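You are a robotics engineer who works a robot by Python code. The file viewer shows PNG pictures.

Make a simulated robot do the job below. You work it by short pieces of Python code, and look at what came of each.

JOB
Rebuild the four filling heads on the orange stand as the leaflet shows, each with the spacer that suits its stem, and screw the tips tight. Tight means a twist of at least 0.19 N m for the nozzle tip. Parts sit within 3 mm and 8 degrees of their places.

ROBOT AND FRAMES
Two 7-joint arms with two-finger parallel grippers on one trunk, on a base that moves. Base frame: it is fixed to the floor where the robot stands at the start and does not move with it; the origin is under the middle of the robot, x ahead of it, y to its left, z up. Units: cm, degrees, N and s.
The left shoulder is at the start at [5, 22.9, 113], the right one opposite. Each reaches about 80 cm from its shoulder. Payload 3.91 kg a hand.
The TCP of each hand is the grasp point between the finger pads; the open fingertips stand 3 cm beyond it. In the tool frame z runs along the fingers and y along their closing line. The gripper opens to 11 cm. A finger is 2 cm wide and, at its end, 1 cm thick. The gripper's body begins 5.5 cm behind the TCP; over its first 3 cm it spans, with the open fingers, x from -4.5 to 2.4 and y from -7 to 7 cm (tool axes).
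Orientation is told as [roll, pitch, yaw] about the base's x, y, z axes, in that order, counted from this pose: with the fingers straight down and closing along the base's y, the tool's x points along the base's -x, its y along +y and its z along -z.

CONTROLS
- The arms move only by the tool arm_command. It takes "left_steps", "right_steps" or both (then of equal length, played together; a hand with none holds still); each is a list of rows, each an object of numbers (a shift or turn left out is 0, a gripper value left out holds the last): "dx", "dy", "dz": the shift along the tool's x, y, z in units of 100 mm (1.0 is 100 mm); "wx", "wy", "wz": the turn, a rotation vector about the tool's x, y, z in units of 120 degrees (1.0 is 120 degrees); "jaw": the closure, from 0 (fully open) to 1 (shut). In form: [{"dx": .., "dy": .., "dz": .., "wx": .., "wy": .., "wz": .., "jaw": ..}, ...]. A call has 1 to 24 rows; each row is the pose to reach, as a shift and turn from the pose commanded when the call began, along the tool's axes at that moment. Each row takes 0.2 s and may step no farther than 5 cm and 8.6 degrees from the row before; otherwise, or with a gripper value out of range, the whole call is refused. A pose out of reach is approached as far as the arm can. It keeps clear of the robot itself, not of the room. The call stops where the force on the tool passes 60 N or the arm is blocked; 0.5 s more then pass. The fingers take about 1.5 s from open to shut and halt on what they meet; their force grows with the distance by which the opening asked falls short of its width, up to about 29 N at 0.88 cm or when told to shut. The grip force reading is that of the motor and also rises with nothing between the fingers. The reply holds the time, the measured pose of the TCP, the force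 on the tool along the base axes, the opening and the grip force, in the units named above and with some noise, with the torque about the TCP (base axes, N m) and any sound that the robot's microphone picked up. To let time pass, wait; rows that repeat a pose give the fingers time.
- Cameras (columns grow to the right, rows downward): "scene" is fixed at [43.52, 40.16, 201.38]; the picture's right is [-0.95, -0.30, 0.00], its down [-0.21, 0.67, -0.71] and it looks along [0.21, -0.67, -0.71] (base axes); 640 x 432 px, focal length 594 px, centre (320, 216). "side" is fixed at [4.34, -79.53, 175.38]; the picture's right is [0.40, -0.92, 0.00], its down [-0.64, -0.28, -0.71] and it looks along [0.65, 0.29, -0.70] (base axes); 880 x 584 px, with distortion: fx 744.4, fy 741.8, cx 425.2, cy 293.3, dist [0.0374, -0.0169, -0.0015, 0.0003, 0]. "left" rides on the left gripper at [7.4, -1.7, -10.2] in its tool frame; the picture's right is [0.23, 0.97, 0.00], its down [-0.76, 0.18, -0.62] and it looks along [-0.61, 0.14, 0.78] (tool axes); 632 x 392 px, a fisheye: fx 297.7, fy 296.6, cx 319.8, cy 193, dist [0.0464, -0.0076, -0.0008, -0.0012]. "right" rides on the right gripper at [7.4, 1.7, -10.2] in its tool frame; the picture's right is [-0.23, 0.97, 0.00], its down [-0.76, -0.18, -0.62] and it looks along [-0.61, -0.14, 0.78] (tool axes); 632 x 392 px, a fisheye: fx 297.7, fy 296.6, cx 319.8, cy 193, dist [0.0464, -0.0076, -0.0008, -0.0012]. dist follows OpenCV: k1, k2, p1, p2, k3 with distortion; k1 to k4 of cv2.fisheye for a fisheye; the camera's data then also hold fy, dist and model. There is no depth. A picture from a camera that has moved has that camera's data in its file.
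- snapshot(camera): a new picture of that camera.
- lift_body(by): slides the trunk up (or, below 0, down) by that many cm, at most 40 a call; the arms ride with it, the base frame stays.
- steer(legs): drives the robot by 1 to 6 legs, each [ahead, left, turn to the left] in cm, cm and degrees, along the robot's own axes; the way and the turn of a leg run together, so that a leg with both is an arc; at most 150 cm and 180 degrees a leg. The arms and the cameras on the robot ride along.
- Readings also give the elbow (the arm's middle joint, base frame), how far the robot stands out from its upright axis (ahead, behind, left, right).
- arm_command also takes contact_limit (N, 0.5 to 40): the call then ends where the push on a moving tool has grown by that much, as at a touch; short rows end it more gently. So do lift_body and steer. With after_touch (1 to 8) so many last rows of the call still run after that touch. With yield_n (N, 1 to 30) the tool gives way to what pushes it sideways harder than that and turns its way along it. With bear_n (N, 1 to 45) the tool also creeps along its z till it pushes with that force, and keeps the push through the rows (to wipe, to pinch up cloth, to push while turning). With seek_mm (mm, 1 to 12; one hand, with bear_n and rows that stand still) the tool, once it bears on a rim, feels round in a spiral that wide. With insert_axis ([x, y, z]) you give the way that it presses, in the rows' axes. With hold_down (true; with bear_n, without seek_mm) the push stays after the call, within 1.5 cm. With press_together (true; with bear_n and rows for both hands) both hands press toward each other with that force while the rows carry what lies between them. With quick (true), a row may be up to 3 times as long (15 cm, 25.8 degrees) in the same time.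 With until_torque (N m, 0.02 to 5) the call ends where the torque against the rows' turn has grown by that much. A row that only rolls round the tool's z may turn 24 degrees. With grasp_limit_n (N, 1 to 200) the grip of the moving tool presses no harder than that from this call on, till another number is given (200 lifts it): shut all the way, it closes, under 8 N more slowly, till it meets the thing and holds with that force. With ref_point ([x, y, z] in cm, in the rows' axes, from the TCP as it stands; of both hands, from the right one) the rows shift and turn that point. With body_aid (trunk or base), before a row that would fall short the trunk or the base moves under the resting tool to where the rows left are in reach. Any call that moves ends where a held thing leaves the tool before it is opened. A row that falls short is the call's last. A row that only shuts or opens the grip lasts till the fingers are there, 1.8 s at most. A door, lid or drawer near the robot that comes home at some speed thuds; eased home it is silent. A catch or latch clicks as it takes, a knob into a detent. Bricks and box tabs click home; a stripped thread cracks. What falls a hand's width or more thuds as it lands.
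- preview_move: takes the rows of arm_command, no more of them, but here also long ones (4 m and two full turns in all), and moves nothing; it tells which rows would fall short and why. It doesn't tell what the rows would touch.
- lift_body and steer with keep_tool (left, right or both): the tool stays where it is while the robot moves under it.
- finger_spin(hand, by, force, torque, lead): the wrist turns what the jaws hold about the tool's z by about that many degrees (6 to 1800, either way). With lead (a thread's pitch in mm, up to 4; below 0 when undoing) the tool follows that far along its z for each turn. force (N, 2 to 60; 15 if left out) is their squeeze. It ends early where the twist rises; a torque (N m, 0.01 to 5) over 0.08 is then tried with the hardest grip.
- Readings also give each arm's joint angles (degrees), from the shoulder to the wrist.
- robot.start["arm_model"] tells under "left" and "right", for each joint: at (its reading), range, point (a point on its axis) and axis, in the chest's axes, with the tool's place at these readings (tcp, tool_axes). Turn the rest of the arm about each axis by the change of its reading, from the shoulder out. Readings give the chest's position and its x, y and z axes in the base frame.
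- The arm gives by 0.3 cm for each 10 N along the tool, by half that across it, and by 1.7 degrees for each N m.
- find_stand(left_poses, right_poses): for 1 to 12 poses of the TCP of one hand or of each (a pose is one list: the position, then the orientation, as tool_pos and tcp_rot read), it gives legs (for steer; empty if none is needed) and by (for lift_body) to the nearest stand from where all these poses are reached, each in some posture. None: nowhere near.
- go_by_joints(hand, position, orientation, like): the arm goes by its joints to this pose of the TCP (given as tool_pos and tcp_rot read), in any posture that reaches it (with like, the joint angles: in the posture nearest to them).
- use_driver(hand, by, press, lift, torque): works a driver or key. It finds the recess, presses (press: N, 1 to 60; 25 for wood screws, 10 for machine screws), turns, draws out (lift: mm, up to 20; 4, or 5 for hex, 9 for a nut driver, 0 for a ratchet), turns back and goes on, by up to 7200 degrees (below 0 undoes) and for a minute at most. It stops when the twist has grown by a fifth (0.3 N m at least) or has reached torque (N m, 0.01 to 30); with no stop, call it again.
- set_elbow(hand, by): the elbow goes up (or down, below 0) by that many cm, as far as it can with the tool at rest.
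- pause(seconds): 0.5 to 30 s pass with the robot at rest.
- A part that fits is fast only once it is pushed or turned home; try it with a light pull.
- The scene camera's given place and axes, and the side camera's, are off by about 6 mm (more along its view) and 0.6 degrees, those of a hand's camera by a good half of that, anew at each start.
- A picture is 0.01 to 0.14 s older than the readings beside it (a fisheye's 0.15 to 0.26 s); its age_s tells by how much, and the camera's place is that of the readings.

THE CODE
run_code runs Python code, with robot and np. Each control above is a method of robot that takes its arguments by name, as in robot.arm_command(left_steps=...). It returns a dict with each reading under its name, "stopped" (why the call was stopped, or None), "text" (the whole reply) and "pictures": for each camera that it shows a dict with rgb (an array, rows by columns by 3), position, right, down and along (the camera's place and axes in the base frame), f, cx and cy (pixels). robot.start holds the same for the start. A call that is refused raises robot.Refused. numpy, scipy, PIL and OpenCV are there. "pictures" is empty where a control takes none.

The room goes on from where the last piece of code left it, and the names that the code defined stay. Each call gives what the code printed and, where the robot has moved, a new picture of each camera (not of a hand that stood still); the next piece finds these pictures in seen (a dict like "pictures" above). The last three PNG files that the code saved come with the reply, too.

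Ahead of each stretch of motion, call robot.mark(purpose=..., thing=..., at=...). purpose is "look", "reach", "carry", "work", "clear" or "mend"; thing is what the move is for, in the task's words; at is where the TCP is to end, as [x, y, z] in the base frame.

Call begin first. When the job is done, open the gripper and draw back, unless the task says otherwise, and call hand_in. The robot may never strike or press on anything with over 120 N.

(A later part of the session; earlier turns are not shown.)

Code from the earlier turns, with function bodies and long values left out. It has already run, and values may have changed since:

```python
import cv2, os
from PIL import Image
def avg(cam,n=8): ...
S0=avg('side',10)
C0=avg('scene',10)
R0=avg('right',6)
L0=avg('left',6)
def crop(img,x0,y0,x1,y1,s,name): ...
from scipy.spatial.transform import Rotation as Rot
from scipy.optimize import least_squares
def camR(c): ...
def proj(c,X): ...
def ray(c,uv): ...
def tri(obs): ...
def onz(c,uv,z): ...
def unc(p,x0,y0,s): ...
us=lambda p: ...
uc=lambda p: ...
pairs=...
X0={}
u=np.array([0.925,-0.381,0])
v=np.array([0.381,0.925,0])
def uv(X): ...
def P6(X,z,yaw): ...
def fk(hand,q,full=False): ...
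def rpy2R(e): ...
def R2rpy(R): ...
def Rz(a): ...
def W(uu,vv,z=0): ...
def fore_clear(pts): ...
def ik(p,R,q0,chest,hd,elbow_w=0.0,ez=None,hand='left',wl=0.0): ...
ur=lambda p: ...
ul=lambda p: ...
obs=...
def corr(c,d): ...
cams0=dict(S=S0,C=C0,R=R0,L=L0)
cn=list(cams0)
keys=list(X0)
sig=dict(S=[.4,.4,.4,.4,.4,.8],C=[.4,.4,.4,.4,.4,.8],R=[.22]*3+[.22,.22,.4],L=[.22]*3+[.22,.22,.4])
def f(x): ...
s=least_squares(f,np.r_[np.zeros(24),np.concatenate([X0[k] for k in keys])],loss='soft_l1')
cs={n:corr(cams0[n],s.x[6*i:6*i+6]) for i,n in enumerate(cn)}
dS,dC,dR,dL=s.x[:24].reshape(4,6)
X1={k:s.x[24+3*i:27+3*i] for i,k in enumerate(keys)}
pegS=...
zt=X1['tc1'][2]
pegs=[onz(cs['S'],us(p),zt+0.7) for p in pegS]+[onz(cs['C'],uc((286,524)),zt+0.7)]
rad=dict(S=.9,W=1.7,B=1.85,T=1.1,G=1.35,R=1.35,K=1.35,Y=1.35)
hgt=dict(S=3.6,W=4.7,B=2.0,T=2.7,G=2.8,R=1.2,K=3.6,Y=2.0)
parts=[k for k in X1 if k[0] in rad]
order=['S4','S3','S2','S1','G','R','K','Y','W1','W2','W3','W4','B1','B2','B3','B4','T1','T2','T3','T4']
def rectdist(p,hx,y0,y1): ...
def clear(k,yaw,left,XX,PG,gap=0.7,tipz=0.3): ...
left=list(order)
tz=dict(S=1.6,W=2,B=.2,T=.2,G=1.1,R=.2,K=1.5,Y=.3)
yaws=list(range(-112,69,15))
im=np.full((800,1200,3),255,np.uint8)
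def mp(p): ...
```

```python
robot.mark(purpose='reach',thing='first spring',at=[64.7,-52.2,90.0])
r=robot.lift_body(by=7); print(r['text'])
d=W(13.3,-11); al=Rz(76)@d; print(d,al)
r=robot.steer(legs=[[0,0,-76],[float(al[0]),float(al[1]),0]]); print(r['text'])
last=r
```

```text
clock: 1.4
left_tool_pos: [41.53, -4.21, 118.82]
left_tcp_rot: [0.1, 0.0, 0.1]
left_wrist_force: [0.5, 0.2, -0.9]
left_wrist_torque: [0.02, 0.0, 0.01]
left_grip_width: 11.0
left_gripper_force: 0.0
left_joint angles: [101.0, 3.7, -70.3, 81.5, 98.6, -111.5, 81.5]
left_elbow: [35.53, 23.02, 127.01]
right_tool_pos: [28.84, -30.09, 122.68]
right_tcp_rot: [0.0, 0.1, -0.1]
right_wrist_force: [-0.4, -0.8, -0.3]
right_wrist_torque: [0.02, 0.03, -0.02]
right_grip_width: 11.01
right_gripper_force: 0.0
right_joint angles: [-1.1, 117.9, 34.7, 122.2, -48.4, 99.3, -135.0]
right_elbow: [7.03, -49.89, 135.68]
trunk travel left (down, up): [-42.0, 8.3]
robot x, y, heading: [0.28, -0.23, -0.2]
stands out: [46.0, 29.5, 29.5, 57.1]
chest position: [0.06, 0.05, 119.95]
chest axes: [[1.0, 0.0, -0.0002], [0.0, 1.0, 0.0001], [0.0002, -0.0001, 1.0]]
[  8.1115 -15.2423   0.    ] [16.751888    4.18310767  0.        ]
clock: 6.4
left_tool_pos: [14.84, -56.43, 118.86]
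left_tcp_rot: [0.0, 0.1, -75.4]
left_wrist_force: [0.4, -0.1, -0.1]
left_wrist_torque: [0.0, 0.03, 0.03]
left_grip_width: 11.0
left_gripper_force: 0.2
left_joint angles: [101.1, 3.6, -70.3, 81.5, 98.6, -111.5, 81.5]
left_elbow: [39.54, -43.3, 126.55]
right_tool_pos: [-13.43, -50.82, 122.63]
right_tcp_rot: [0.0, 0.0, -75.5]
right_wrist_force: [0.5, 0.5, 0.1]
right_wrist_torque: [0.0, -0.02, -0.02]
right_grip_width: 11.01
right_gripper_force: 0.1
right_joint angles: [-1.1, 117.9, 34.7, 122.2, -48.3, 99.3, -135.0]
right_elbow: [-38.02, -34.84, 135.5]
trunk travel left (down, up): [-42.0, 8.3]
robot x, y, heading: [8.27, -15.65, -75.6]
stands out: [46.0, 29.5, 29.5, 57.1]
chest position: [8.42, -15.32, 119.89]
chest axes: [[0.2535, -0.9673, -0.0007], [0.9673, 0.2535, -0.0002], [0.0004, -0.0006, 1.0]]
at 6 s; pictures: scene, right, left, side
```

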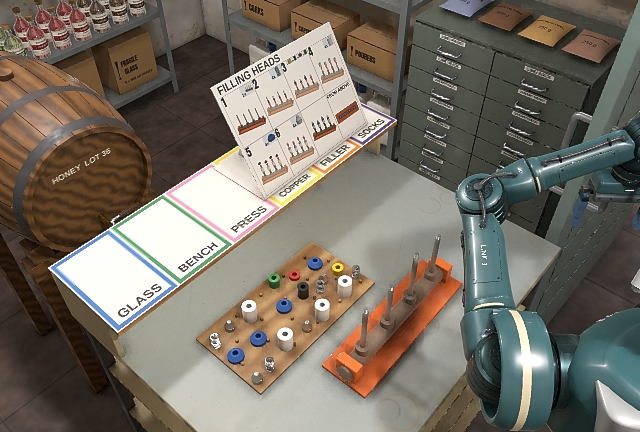

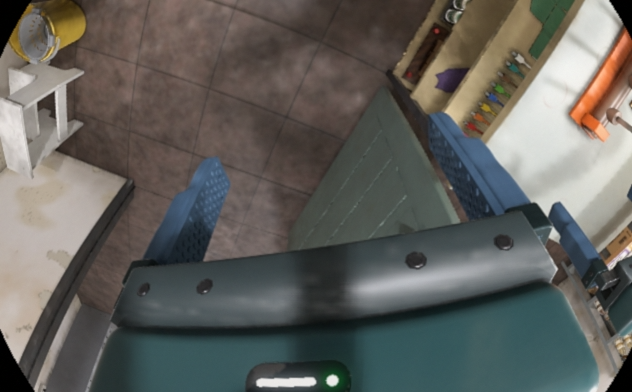

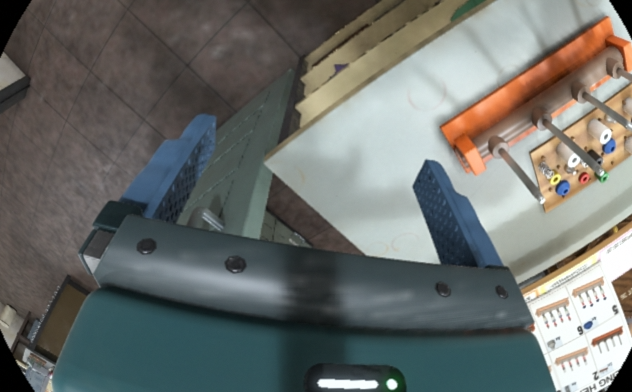

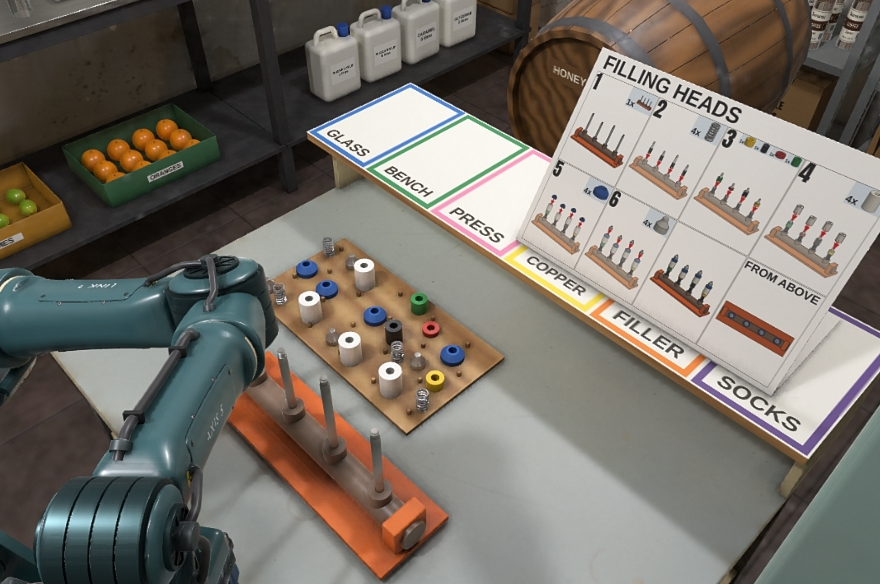

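```python
LOG=[]; VIEWS=[]
class St: pass
st=St()
def meas(r): return np.array(r['left_tool_pos']),rpy2R(r['left_tcp_rot'])
st.p,st.R=meas(last); st.R=rpy2R([0,0,-75.45]); st.w=11.0
def jaw(w): return float(np.clip(1-w/11.0,0,1))
def mkrow(p,R,w=None):
    d=st.R.T@(np.array(p)-st.p)/10; rv=np.degrees(Rot.from_matrix(st.R.T@R).as_rotvec())/120
    row=dict(dx=float(d[0]),dy=float(d[1]),dz=float(d[2]),wx=float(rv[0]),wy=float(rv[1]),wz=float(rv[2]))
    if w is not None: row['jaw']=jaw(w)
    return row
def brief(r):
    print('t',r.get('clock'),'pos',r['left_tool_pos'],'rot',r['left_tcp_rot'],'F',r['left_wrist_force'],'T',r['left_wrist_torque'],'w',r['left_grip_width'],r['left_gripper_force'],'stop',r['stopped'])
    print('   cmd',np.round(st.p,2),np.round(R2rpy(st.R),1),'q',r['left_joint angles'],'elb',uv(np.array(r['left_elbow'])),'chest',r['chest position'])
    known=('clock','left_','right_','trunk travel','robot x','stands out','chest ')
    for l in r['text'].split('\n'):
        if not l.startswith(known): print('   >>',l)
def send(poses,ws=None,quiet=False,**kw):
    global last
    rows=[mkrow(p,R,None if ws is None else ws[i]) for i,(p,R) in enumerate(poses)]
    r=robot.arm_command(left_steps=rows,**kw); last=r
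    st.p,st.R=np.array(poses[-1][0],float),poses[-1][1]
    if ws is not None and ws[-1] is not None: st.w=ws[-1]
    LOG.append((st.p.copy(),st.R.copy(),{k:x for k,x in r.items() if k!='pictures'}))
    if not quiet: brief(r)
    return r
def curve(pts,rr):
    pts=[np.array(p,float) for p in pts]; out=[pts[0]]
    for i in range(1,len(pts)-1):
        a,b,c=pts[i-1],pts[i],pts[i+1]; r_=rr[i-1] if hasattr(rr,'__len__') else rr
        la=np.linalg.norm(a-b); lc=np.linalg.norm(c-b)
        if la<1e-6 or lc<1e-6: continue
        ra=min(r_,la*(0.95 if i==1 else .5)); rc=min(r_,lc*(0.95 if i==len(pts)-2 else .5))
        A=b+(a-b)/la*ra; C=b+(c-b)/lc*rc
        for t in np.linspace(0,1,20): out.append((1-t)**2*A+2*t*(1-t)*b+t*t*C)
    out.append(pts[-1]); out=np.array(out)
    s=np.r_[0,np.cumsum(np.linalg.norm(np.diff(out,axis=0),axis=1))]
    return out,s
def plan(pts,yaw=None,R1=None,vmax=4.0,rr=5,rspan=(0,1),nmin=2,p0=None):
    out,s=curve([st.p if p0 is None else p0]+list(pts),rr); L=s[-1]
    if R1 is None: R1=st.R if yaw is None else rpy2R([0,0,yaw])
    rv=Rot.from_matrix(R1@st.R.T).as_rotvec(); ang=np.degrees(np.linalg.norm(rv))
    for n in range(nmin,200):
        t=np.arange(1,n+1)/n; ta=min(0.5,2.5/n)
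        e=np.where(t<ta,t*t/(2*ta),np.where(t>1-ta,1-ta-(1-t)**2/(2*ta),t-ta/2))/(1-ta)
        g=np.clip((e-rspan[0])/(rspan[1]-rspan[0]),0,1)
        if np.diff(np.r_[0,e]).max()*L<=vmax and np.diff(np.r_[0,g]).max()*ang<=8.3: break
    return [(np.array([np.interp(ei*L,s,out[:,j]) for j in range(3)]),Rot.from_rotvec(rv*gi).as_matrix()@st.R) for ei,gi in zip(e,g)]
def go(pts,yaw=None,w=None,R1=None,vmax=4.0,rr=5,rspan=(0,1),nmin=2,wfrom=0,check=True,**kw):
    ps=plan(pts,yaw,R1,vmax,rr,rspan,nmin)
    assert len(ps)<=24,len(ps)
    if check:
        pv=robot.preview_move(left_steps=[mkrow(p,R) for p,R in ps]); st.pv=pv
        if check=='only': print(len(ps),pv['text']); return
    ws=None if w is None else [w if i>=wfrom else None for i in range(len(ps))]
    return send(ps,ws,**kw)
def look(tag,n=4):
    V=avg('left',n); V['tp'],V['tR']=meas(last); V['cp'],V['cR']=st.p.copy(),st.R.copy(); V['tag']=tag; V['w']=last['left_grip_width']; V['q']=last['left_joint angles']
    VIEWS.append(V); return V
V=look('after drive')
print(V['tR'].T@(V['position']-V['tp']), camR(V)@V['tR'])
go([[40,-54.5,114]],yaw=-22,w=3.2,check='only')
print(st.pv)
```

```text
[  7.44809348  -1.8260346  -10.23701622] [[ 0.22998848  0.97319199  0.00162658]
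 [-0.76087333  0.1808541  -0.62318822]
 [-0.60677596  0.14208849  0.7820702 ]]
9 every row is in reach
{'stopped': None, 'text': 'every row is in reach', 'every row is in reach': '', 'pictures': {}}
at 6 s; pictures: scene, side
```

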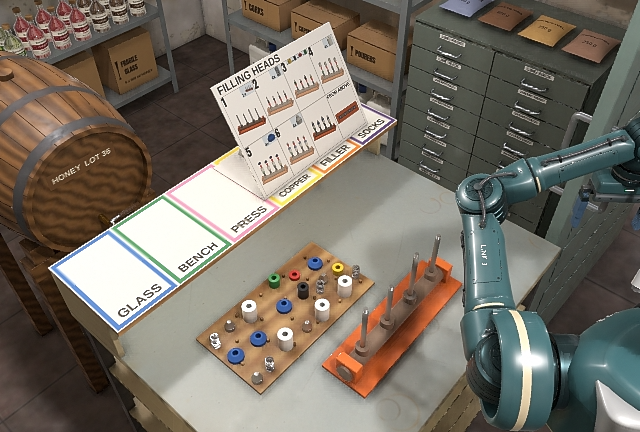

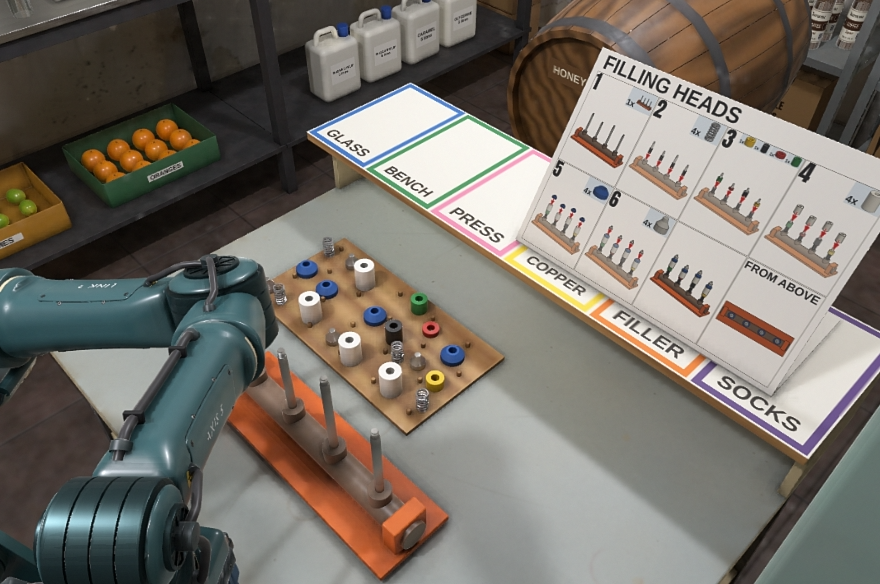

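```python
r=go([[46.6,-54.3,111.5]],yaw=-22,w=3.4)
V=look('over st4')
print(V['tR'].T@(V['position']-V['tp']), V['cR'].T@(V['position']-V['cp']),V['age_s'])
def big(V,name,s=2.5,box=(0,0,632,260),marks=None,cam=None):
    x0,y0,x1,y1=box
    im=cv2.resize(V['rgb'][y0:y1,x0:x1],None,fx=s,fy=s,interpolation=cv2.INTER_LANCZOS4)
    if marks:
        for k,X in marks.items():
            q=(proj(cam or V,X)[0]-[x0,y0]+0.5)*s-0.5
            if np.all(np.abs(q)<5000):
                cv2.drawMarker(im,(int(round(q[0])),int(round(q[1]))),(255,0,0),cv2.MARKER_CROSS,9,1); cv2.putText(im,k,(int(q[0])+6,int(q[1])-6),0,0.45,(255,0,0),1)
    Image.fromarray(im).save(name)
big(V,'a.png',marks=X1)
```

```text
t 9.2 pos [46.65, -53.98, 111.52] rot [0.0, 0.1, -21.7] F [0.0, -0.3, -0.8] T [0.0, 0.03, -0.02] w 3.37 0.1 stop None
   cmd [ 46.6 -54.3 111.5] [  0.   0. -22.] q [104.2, 52.8, -90.6, 96.3, 100.0, -99.7, 98.1] elb [ 65.5  -2.6 125.5] chest [8.36, -15.23, 120.2]
   >> left joints allow a turn about the tool's z of: [270.0, -70.0]
[  7.26155297  -1.89241644 -10.26734184] [  7.30712902  -1.61488868 -10.3       ] 0.204
at 9 s; pictures: scene, left, side, a.png
```

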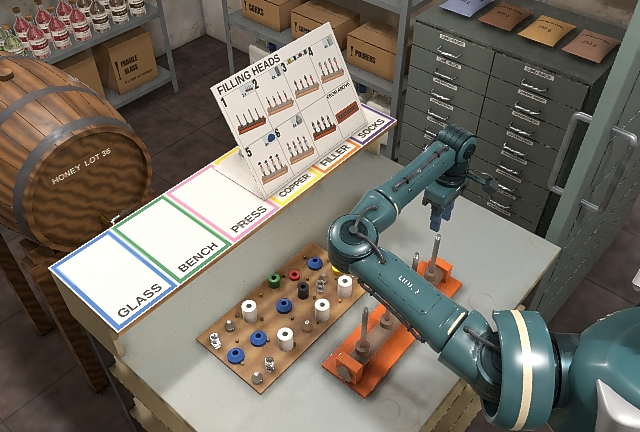

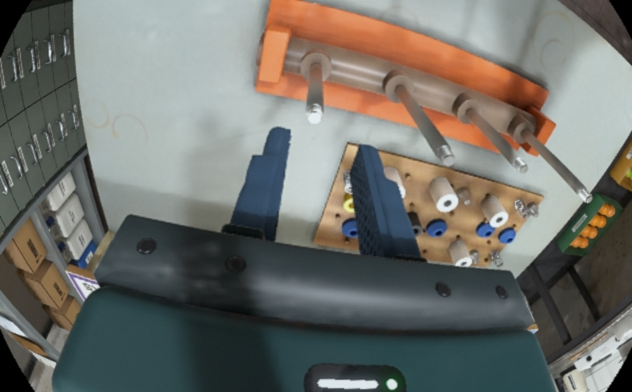

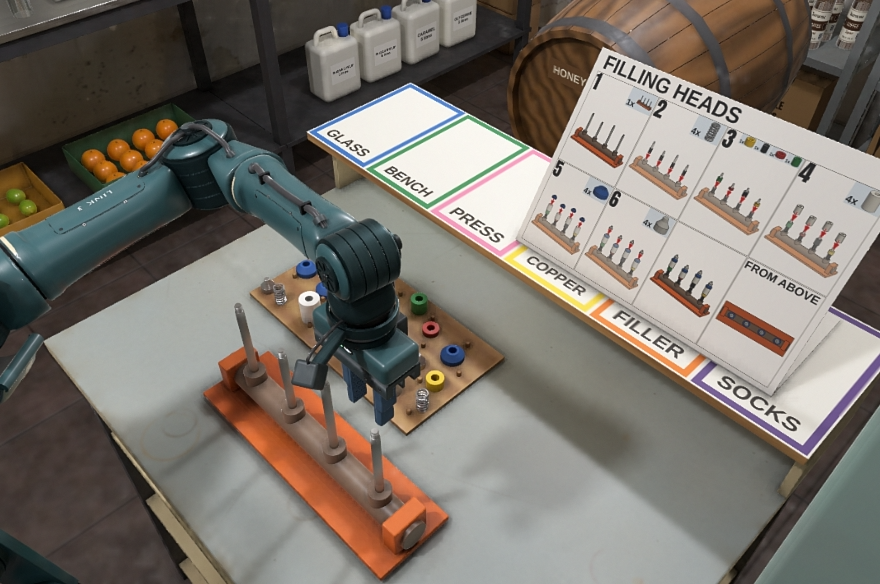

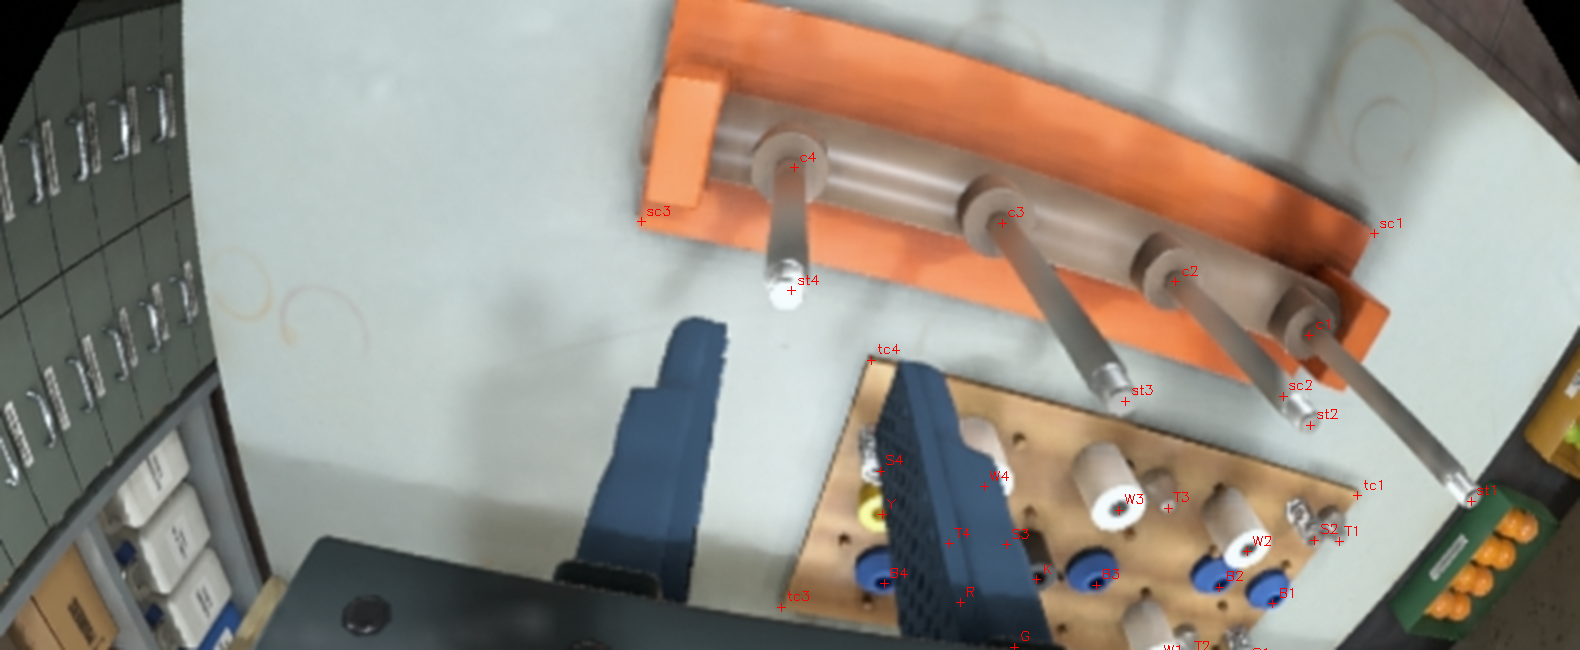

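```python
r=go([[57,-53.1,111],[63,-52.4,104]],yaw=8,rr=6)
V=look('in1'); print(V['tR'].T@(V['position']-V['tp']), V['cR'].T@(V['position']-V['cp']))
big(V,'a.png',marks=X1)
r=go([[64.7,-52.3,100],[64.7,-52.3,94.5]],yaw=28,rr=3,vmax=3)
V=look('over S4'); print(V['tR'].T@(V['position']-V['tp']), V['cR'].T@(V['position']-V['cp']))
big(V,'b.png',marks=X1)
print([ (l[2]['right_tool_pos'],l[2]['right_tcp_rot']) for l in LOG])
```

```text
t 11.2 pos [62.74, -52.37, 103.83] rot [0.3, -0.2, 8.0] F [0.3, 0.4, 0.3] T [0.0, 0.02, -0.01] w 3.37 0.1 stop None
   cmd [ 63.  -52.4 104. ] [0. 0. 8.] q [97.1, 63.9, -95.0, 80.6, 92.7, -92.1, 99.8] elb [ 65.6   2.9 121.6] chest [8.42, -15.28, 120.13]
   >> left joints allow a turn about the tool's z of: [270.0, -70.0]
[  7.18598965  -1.60783306 -10.18370393] [ 7.47475826 -1.59523948 -9.98      ]
t 12.8 pos [64.51, -52.05, 94.3] rot [0.2, -0.2, 28.0] F [0.2, 0.4, 0.0] T [-0.03, -0.01, 0.0] w 3.37 0.1 stop None
   cmd [ 64.7 -52.3  94.5] [ 0.  0. 28.] q [88.2, 63.2, -99.7, 76.4, 91.8, -79.1, 116.3] elb [ 65.8   2.6 118.9] chest [8.39, -15.35, 119.98]
   >> left joints allow a turn about the tool's z of: [280.0, -50.0]
[  7.35694297  -1.83271581 -10.16220168] [ 7.44274045 -1.55824085 -9.93      ]
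[([-13.44, -50.81, 122.64], [0.0, 0.0, -75.5]), ([-13.44, -50.82, 122.64], [0.0, 0.0, -75.5]), ([-13.44, -50.82, 122.65], [0.0, 0.0, -75.5])]
at 13 s; pictures: scene, left, side, a.png, b.png
```

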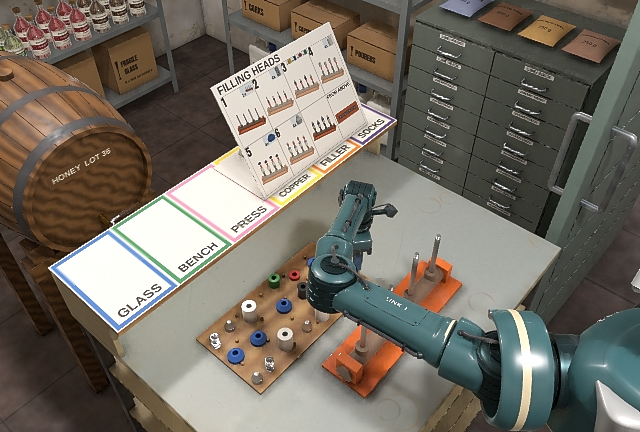

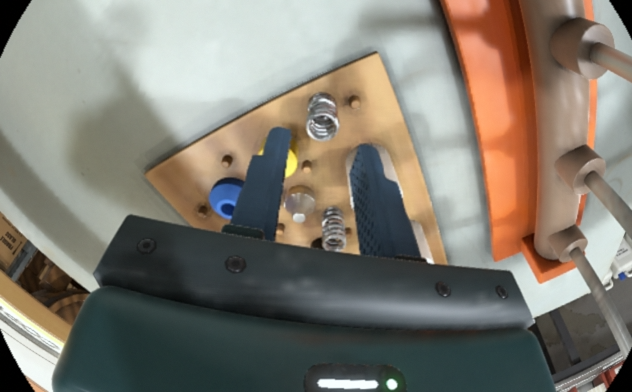

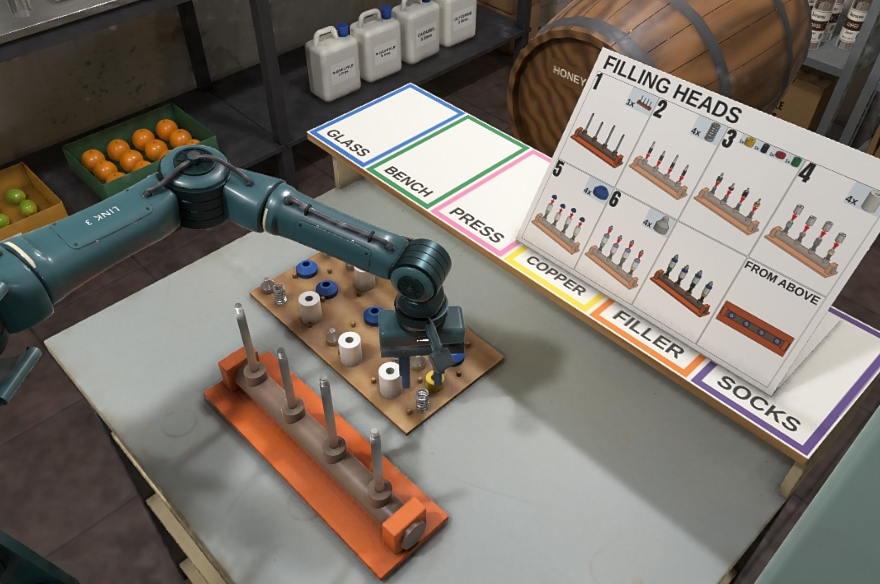

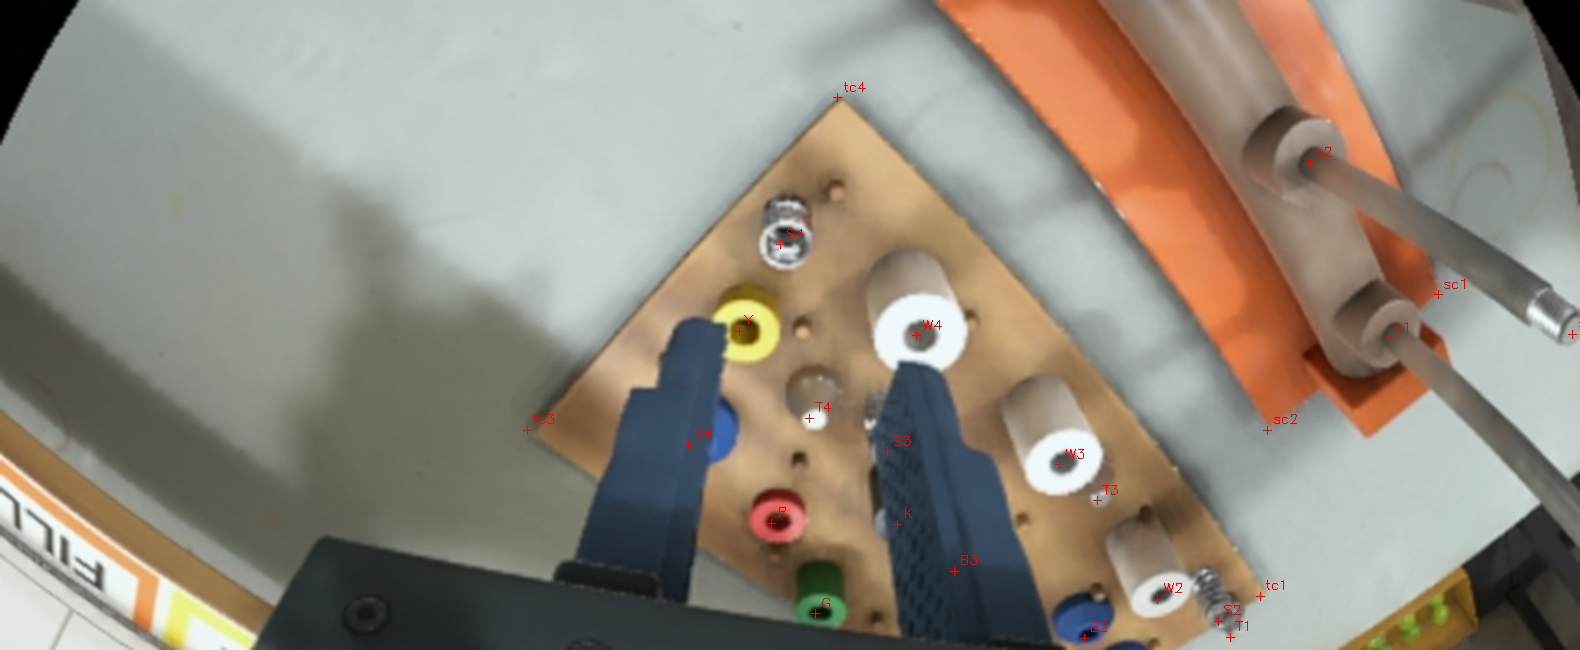

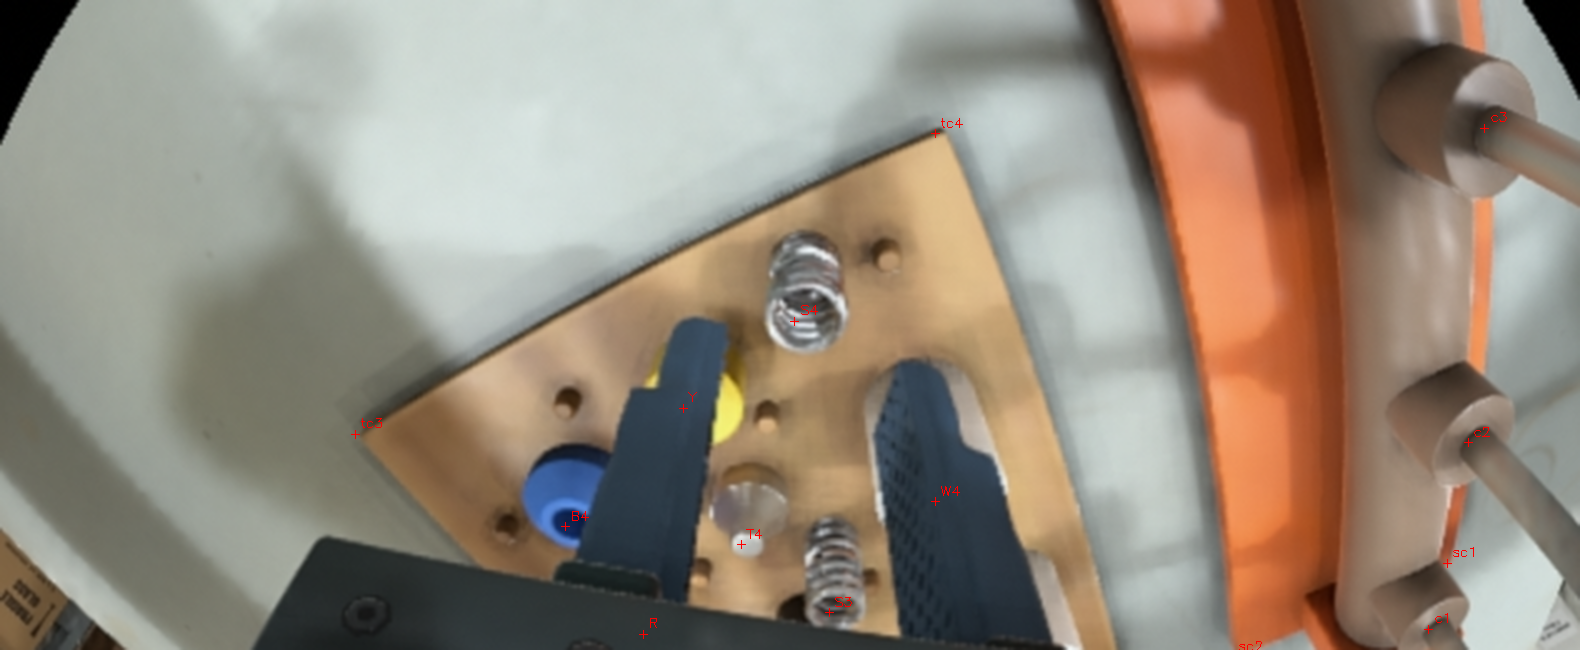

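```python
from scipy.ndimage import map_coordinates, gaussian_filter1d
def samp(V,uvs):
    F=V['flt']; return np.stack([map_coordinates(F[...,c],[uvs[:,1],uvs[:,0]],order=3 if False else 1,mode='nearest') for c in range(3)],1)
def fitcircle(V,cam,X,r,dr=0.25,arc=(0,360),sign=0,fixr=False,it=3,n=48):
    # arc angles: 0 = toward the camera
    X=np.array(X,float).copy(); dc=cam['position']-X; a0=np.arctan2(dc[1],dc[0])
    A=a0+np.radians(np.linspace(arc[0],arc[1],n,endpoint=False))
    for k in range(it):
        rs=np.linspace(r-dr,r+dr,41); E=[];Wt=[]
        for a in A:
            d=np.array([np.cos(a),np.sin(a),0]); pr=samp(V,proj(cam,X+rs[:,None]*d))
            g=gaussian_filter1d(pr,2.0,axis=0,order=1,mode='nearest')
            m=np.linalg.norm(g,axis=1) if sign==0 else np.maximum(sign*g.sum(1),0)
            i=np.argmax(m)
            if i<2 or i>38: continue
            lo=i;hi=i
            while lo>0 and m[lo-1]>0.6*m[i]: lo-=1
            while hi<40 and m[hi+1]>0.6*m[i]: hi+=1
            w=m[lo:hi+1]-0.6*m[i]; E.append(X+(w@rs[lo:hi+1]/w.sum())*d); Wt.append(m[i])
        E=np.array(E)
        if len(E)<8: return None
        ff=lambda p:np.hypot(E[:,0]-p[0],E[:,1]-p[1])-(r if fixr else p[2])
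        s=least_squares(ff,[X[0],X[1],r],loss='cauchy',f_scale=0.02)
        X[:2]=s.x[:2]; r=r if fixr else s.x[2]; dr=max(dr*0.7,0.15)
    return dict(X=X,r=r,E=E,rms=float(np.median(np.abs(ff(s.x)))),uv=proj(cam,X)[0],n=len(E))
def tile(items,name,half=22,s=6,cols=6):
    T=[]
    for V,cam,lab,res in items:
        c=res['uv']; h=half; x0=int(c[0])-h; y0=int(c[1])-h
        im=cv2.getRectSubPix(V['rgb'],(2*h,2*h),(x0+h-0.5,y0+h-0.5)); im=cv2.resize(im,None,fx=s,fy=s,interpolation=cv2.INTER_CUBIC)
        if 'E' in res:
            for q in (proj(cam,res['E'])-[x0,y0]+0.5)*s-0.5: cv2.circle(im,(int(round(q[0])),int(round(q[1]))),1,(255,0,0),-1)
        q=(c-[x0,y0]+0.5)*s-0.5; cv2.drawMarker(im,(int(round(q[0])),int(round(q[1]))),(0,255,0),cv2.MARKER_CROSS,9,1)
        cv2.putText(im,lab,(3,14),0,0.5,(255,0,255),1); T.append(im)
    while len(T)%cols: T.append(np.zeros_like(T[0]))
    Image.fromarray(np.vstack([np.hstack(T[i:i+cols]) for i in range(0,len(T),cols)])).save(name)
items=[]
want={1:['W3','W2','c4','c3','c2','c1','st4','st3','st2','B3','B1'],2:['Y','W4','W3','W2','R','G','c2','c1','S4','T4'],3:['S4','c3','c2','T4','B4']}
RR=dict(W=(0.65,1),Y=(0.65,1),R=(0.65,1),G=(0.65,1),K=(.65,1),B=(0.65,1),c=(1.7,0),s=(0.48,0),S=(0.9,-1),T=(0.4,-1))
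for vi,ks in want.items():
    V=VIEWS[vi]
    for k in ks:
        r0,sg=RR[k[0]]; res=fitcircle(V,V,X1[k],r0,dr=0.35,sign=sg)
        if res: items.append((V,V,'%d %s %.2f'%(vi,k,res['r']),res)); print(vi,k,np.round(res['X']-X1[k],2),round(res['r'],2),round(res['rms'],3),res['n'])
tile(items,'a.png',half=26,s=5,cols=6)
big(VIEWS[0],'b.png',s=6,box=(420,0,632,230),marks=X1)
```

```text
1 W3 [-0.1  -0.01  0.  ] 0.57 0.007 48
1 W2 [-0.17  0.    0.  ] 0.56 0.023 48
1 c4 [ 0.08 -0.17  0.  ] 1.57 0.021 48
1 c3 [ 0.02 -0.12  0.  ] 1.58 0.02 48
1 c2 [-0.08 -0.08  0.  ] 1.56 0.027 48
1 c1 [-0.16 -0.02  0.  ] 1.61 0.028 48
1 st4 [ 0.12 -0.16  0.  ] 0.4 0.012 48
1 st3 [-0.01 -0.07  0.  ] 0.45 0.022 48
1 st2 [-0.1  -0.06  0.  ] 0.45 0.025 48
1 B3 [-0.14  0.04  0.  ] 0.59 0.016 48
1 B1 [-0.25  0.11  0.  ] 0.67 0.014 48
2 Y [-0.06  0.24  0.  ] 0.61 0.012 48
2 W4 [-0.03  0.13  0.  ] 0.62 0.011 48
2 W3 [-0.16  0.11  0.  ] 0.6 0.006 48
2 W2 [-0.28  0.06  0.  ] 0.58 0.009 48
2 R [-0.21  0.28  0.  ] 0.62 0.008 48
2 G [-0.14  0.24  0.  ] 0.57 0.017 48
2 c2 [-0.03  0.05  0.  ] 1.56 0.024 48
2 c1 [-0.18 -0.01  0.  ] 1.58 0.019 48
2 S4 [-0.07  0.2   0.  ] 0.95 0.011 47
2 T4 [-0.    0.22  0.  ] 0.49 0.012 48
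3 S4 [-0.22  0.16  0.  ] 0.92 0.014 48
3 c3 [-0.2   0.21  0.  ] 1.55 0.015 48
3 c2 [-0.19  0.22  0.  ] 1.59 0.033 48
3 T4 [-0.13  0.15  0.  ] 0.48 0.017 48
3 B4 [-0.24  0.1   0.  ] 0.63 0.012 47
at 13 s; pictures: a.png, b.png
```

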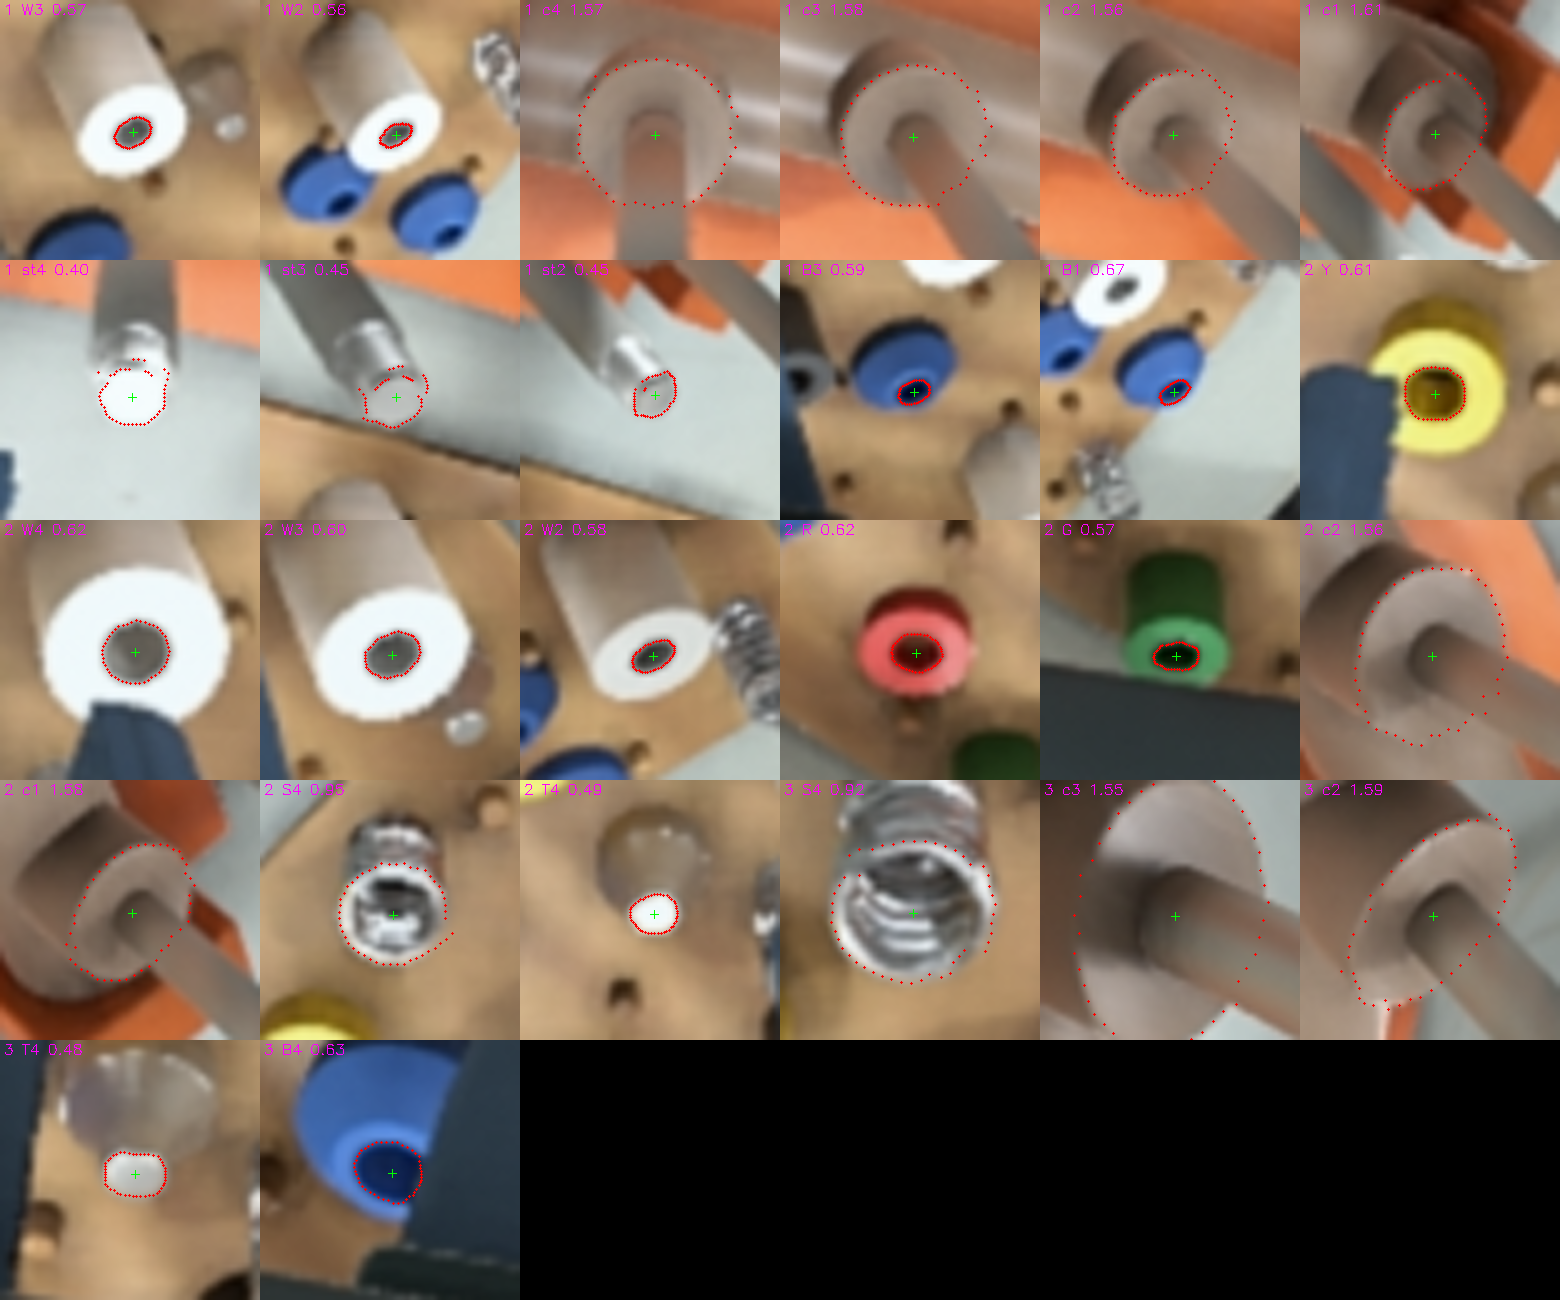

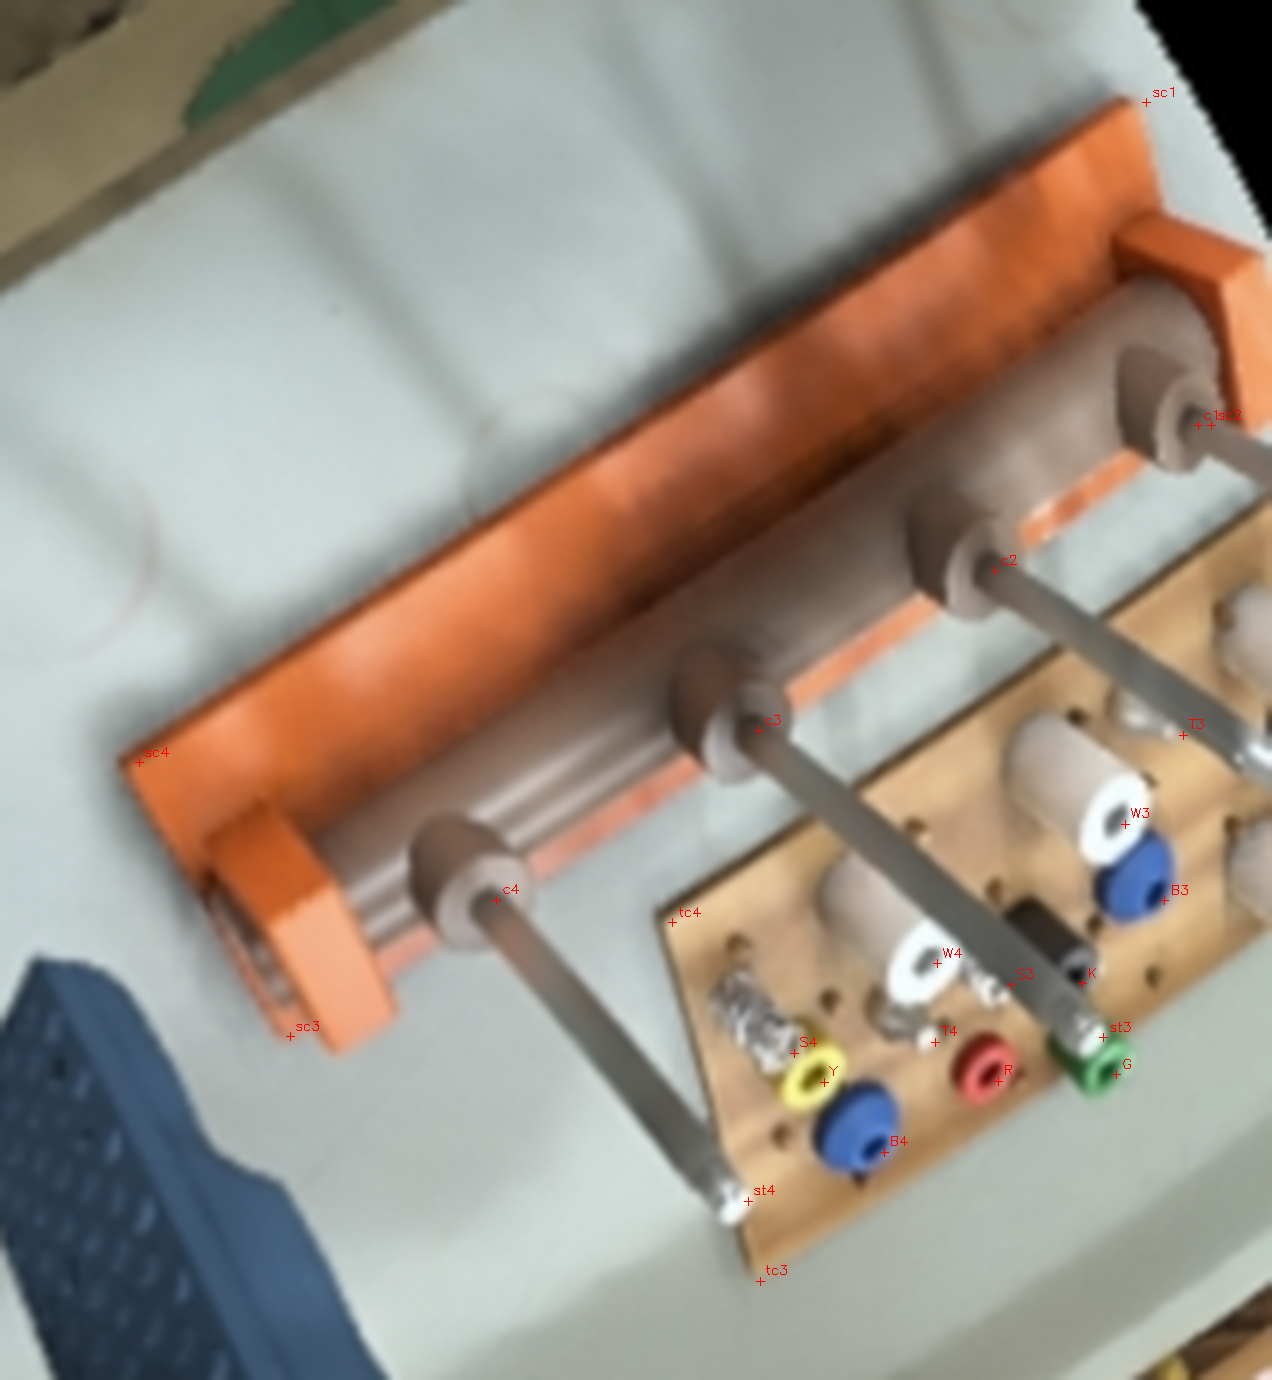

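```python
OBS=[o for o in obs if o[0] in 'SC']   # fixed cameras
CAM={'S':S0,'C':C0}
for V,_,lab,res in items:
    vi=int(lab.split()[0]); k=lab.split()[1]
    sg=0.25 if k[0] in 'WYRGBK' else (0.4 if k[0] in 'cT' else 0.6)
    OBS.append((vi,k,res['uv'],sg))
ub=lambda p:unc(p,420,0,6)
for k,p in dict(c4=(484,896),c3=(747,724),c2=(985,566),c1=(1187,421),st4=(735,1205),W3=(1116,820),W4=(926,962),Y=(814,1076),R=(988,1076),B4=(873,1149),G=(1105,1070),tc4=(657,914),sc4=(121,764),sc1=(1130,99)).items(): OBS.append((0,k,ub(p),0.5))
u25=lambda p:unc(p,0,0,2.5)
OBS+=[(1,'tc4',u25((868,357)),.6),(1,'tc1',u25((1358,490)),.6),(1,'st1',u25((1466,497)),.6),(2,'tc4',u25((842,98)),.6),(2,'tc3',u25((533,432)),.6),(3,'tc4',u25((943,131)),.6),(3,'tc3',u25((366,430)),.6),(2,'st2',u25((1569,328)),.7)]
from scipy.sparse import lil_matrix
CAL=dict(he=np.zeros(6),S=dS,C=dC,X=dict(X1),dv={})
def BA(sp=0.05,sr=0.08,verbose=True):
    vs=sorted({o[0] for o in OBS if not isinstance(o[0],str)}); ks=list(CAL['X'])
    x0=np.r_[CAL['he'],CAL['S'],CAL['C'],np.concatenate([CAL['dv'].get(i,np.zeros(6)) for i in vs]),np.concatenate([CAL['X'][k] for k in ks])]
    o0=18+6*len(vs); ki={k:i for i,k in enumerate(ks)}
    grp={}
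    for o in OBS: grp.setdefault(o[0],[]).append(o)
    G={n:(np.array([ki[o[1]] for o in g]),np.array([o[2] for o in g]),np.array([o[3] for o in g])) for n,g in grp.items()}
    def cam(x,n):
        if n=='S': return corr(S0,x[6:12])
        if n=='C': return corr(C0,x[12:18])
        j=18+6*vs.index(n); return corr(VIEWS[n],x[:6]+x[j:j+6])
    def f(x):
        Xs=x[o0:].reshape(-1,3); r=[]
        for n,(ii,pp,ss) in G.items(): r.append(((proj(cam(x,n),Xs[ii])-pp)/ss[:,None]).ravel())
        r.append(x[:6]/[.3,.3,.3,.3,.3,.4]); r.append(x[6:18]/([.4,.4,.4,.4,.4,.8]*2))
        r.append(x[18:o0]/np.tile([sr]*3+[sp]*3,len(vs)))
        for g in(['W1','W2','W3','W4'],['B1','B2','B3','B4'],['tc1','tc2','tc3','tc4'],['c1','c2','c3','c4'],['T1','T2','T3','T4'],['S1','S2','S3','S4']):
            z=Xs[[ki[k] for k in g],2]; r.append((z-z.mean())/0.02)
        for i in '1234': r.append((Xs[ki['c'+i],:2]-Xs[ki['st'+i],:2])/0.015)
        cc=Xs[[ki['c'+i] for i in '1234']]; r.append(np.diff(cc[:,:2],2,axis=0).ravel()/0.015)
        tt=Xs[[ki['st'+i] for i in '2413'],2]; r.append(np.diff(tt,2)/0.02)
        return np.concatenate(r)
    s=least_squares(f,x0,loss='soft_l1',x_scale=0.1); x=s.x
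    CAL.update(he=x[:6],S=x[6:12],C=x[12:18],X={k:x[o0+3*i:o0+3*i+3] for i,k in enumerate(ks)},dv={n:x[18+6*j:24+6*j] for j,n in enumerate(vs)})
    cov=np.linalg.pinv(s.jac.T@s.jac); sd=np.sqrt(np.diag(cov))
    if verbose:
        print('cost',round(s.cost,1),'n',len(s.fun)-len(x),'he',np.round(x[:6],3),'sd',np.round(sd[:6],3))
        for n in vs: 
            ii,pp,ss=G[n]; e=proj(cam(x,n),x[o0:].reshape(-1,3)[ii])-pp
            print(n,np.round(CAL['dv'][n],3),'rms',np.round(np.sqrt((e**2).mean()),2),[(ks[i],np.round(ee,1).tolist()) for i,ee in zip(ii,e) if np.abs(ee).max()>1])
        for k in ['st1','st2','st3','st4','c1','S4','W3','tc1']: print(k,np.round(CAL['X'][k],2),np.round(sd[o0+3*ki[k]:o0+3*ki[k]+3],2))
BA()
def hc(V): return corr(V,CAL['he'])
for V in VIEWS:
    t,A=fk('left',V['q']); print(np.round(V['tp']-V['cp'],2))
big(VIEWS[3],'a.png',s=7,box=(210,80,430,270))
```

```text
cost 41.9 n 170 he [-0.009  0.08  -0.234 -0.004 -0.176 -0.298] sd [0.117 0.144 0.161 0.127 0.229 0.29 ]
0 [ 0.032 -0.09   0.009  0.007  0.012  0.002] rms 0.36 []
1 [-0.038  0.016 -0.051  0.032 -0.047  0.015] rms 0.51 [('st1', [2.2, 0.3])]
2 [-0.047  0.045 -0.069 -0.053  0.005 -0.149] rms 0.25 []
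3 [0.053 0.011 0.182 0.002 0.015 0.033] rms 0.36 []
st1 [ 56.49 -29.33 105.34] [0.1  0.1  0.35]
st2 [ 53.11 -37.68 103.71] [0.09 0.09 0.36]
st3 [ 49.72 -46.04 106.16] [0.1  0.1  0.35]
st4 [ 46.34 -54.39 104.53] [0.11 0.11 0.36]
c1 [ 56.49 -29.33  91.95] [0.1  0.1  0.38]
S4 [ 64.3  -52.25  89.02] [0.13 0.14 0.4 ]
W3 [ 68.43 -38.28  90.15] [0.13 0.13 0.39]
tc1 [ 74.75 -15.27  85.33] [0.18 0.18 0.41]
[0. 0. 0.]
[0.05 0.32 0.02]
[-0.26  0.03 -0.17]
[-0.19  0.25 -0.2 ]
at 13 s; pictures: a.png
```

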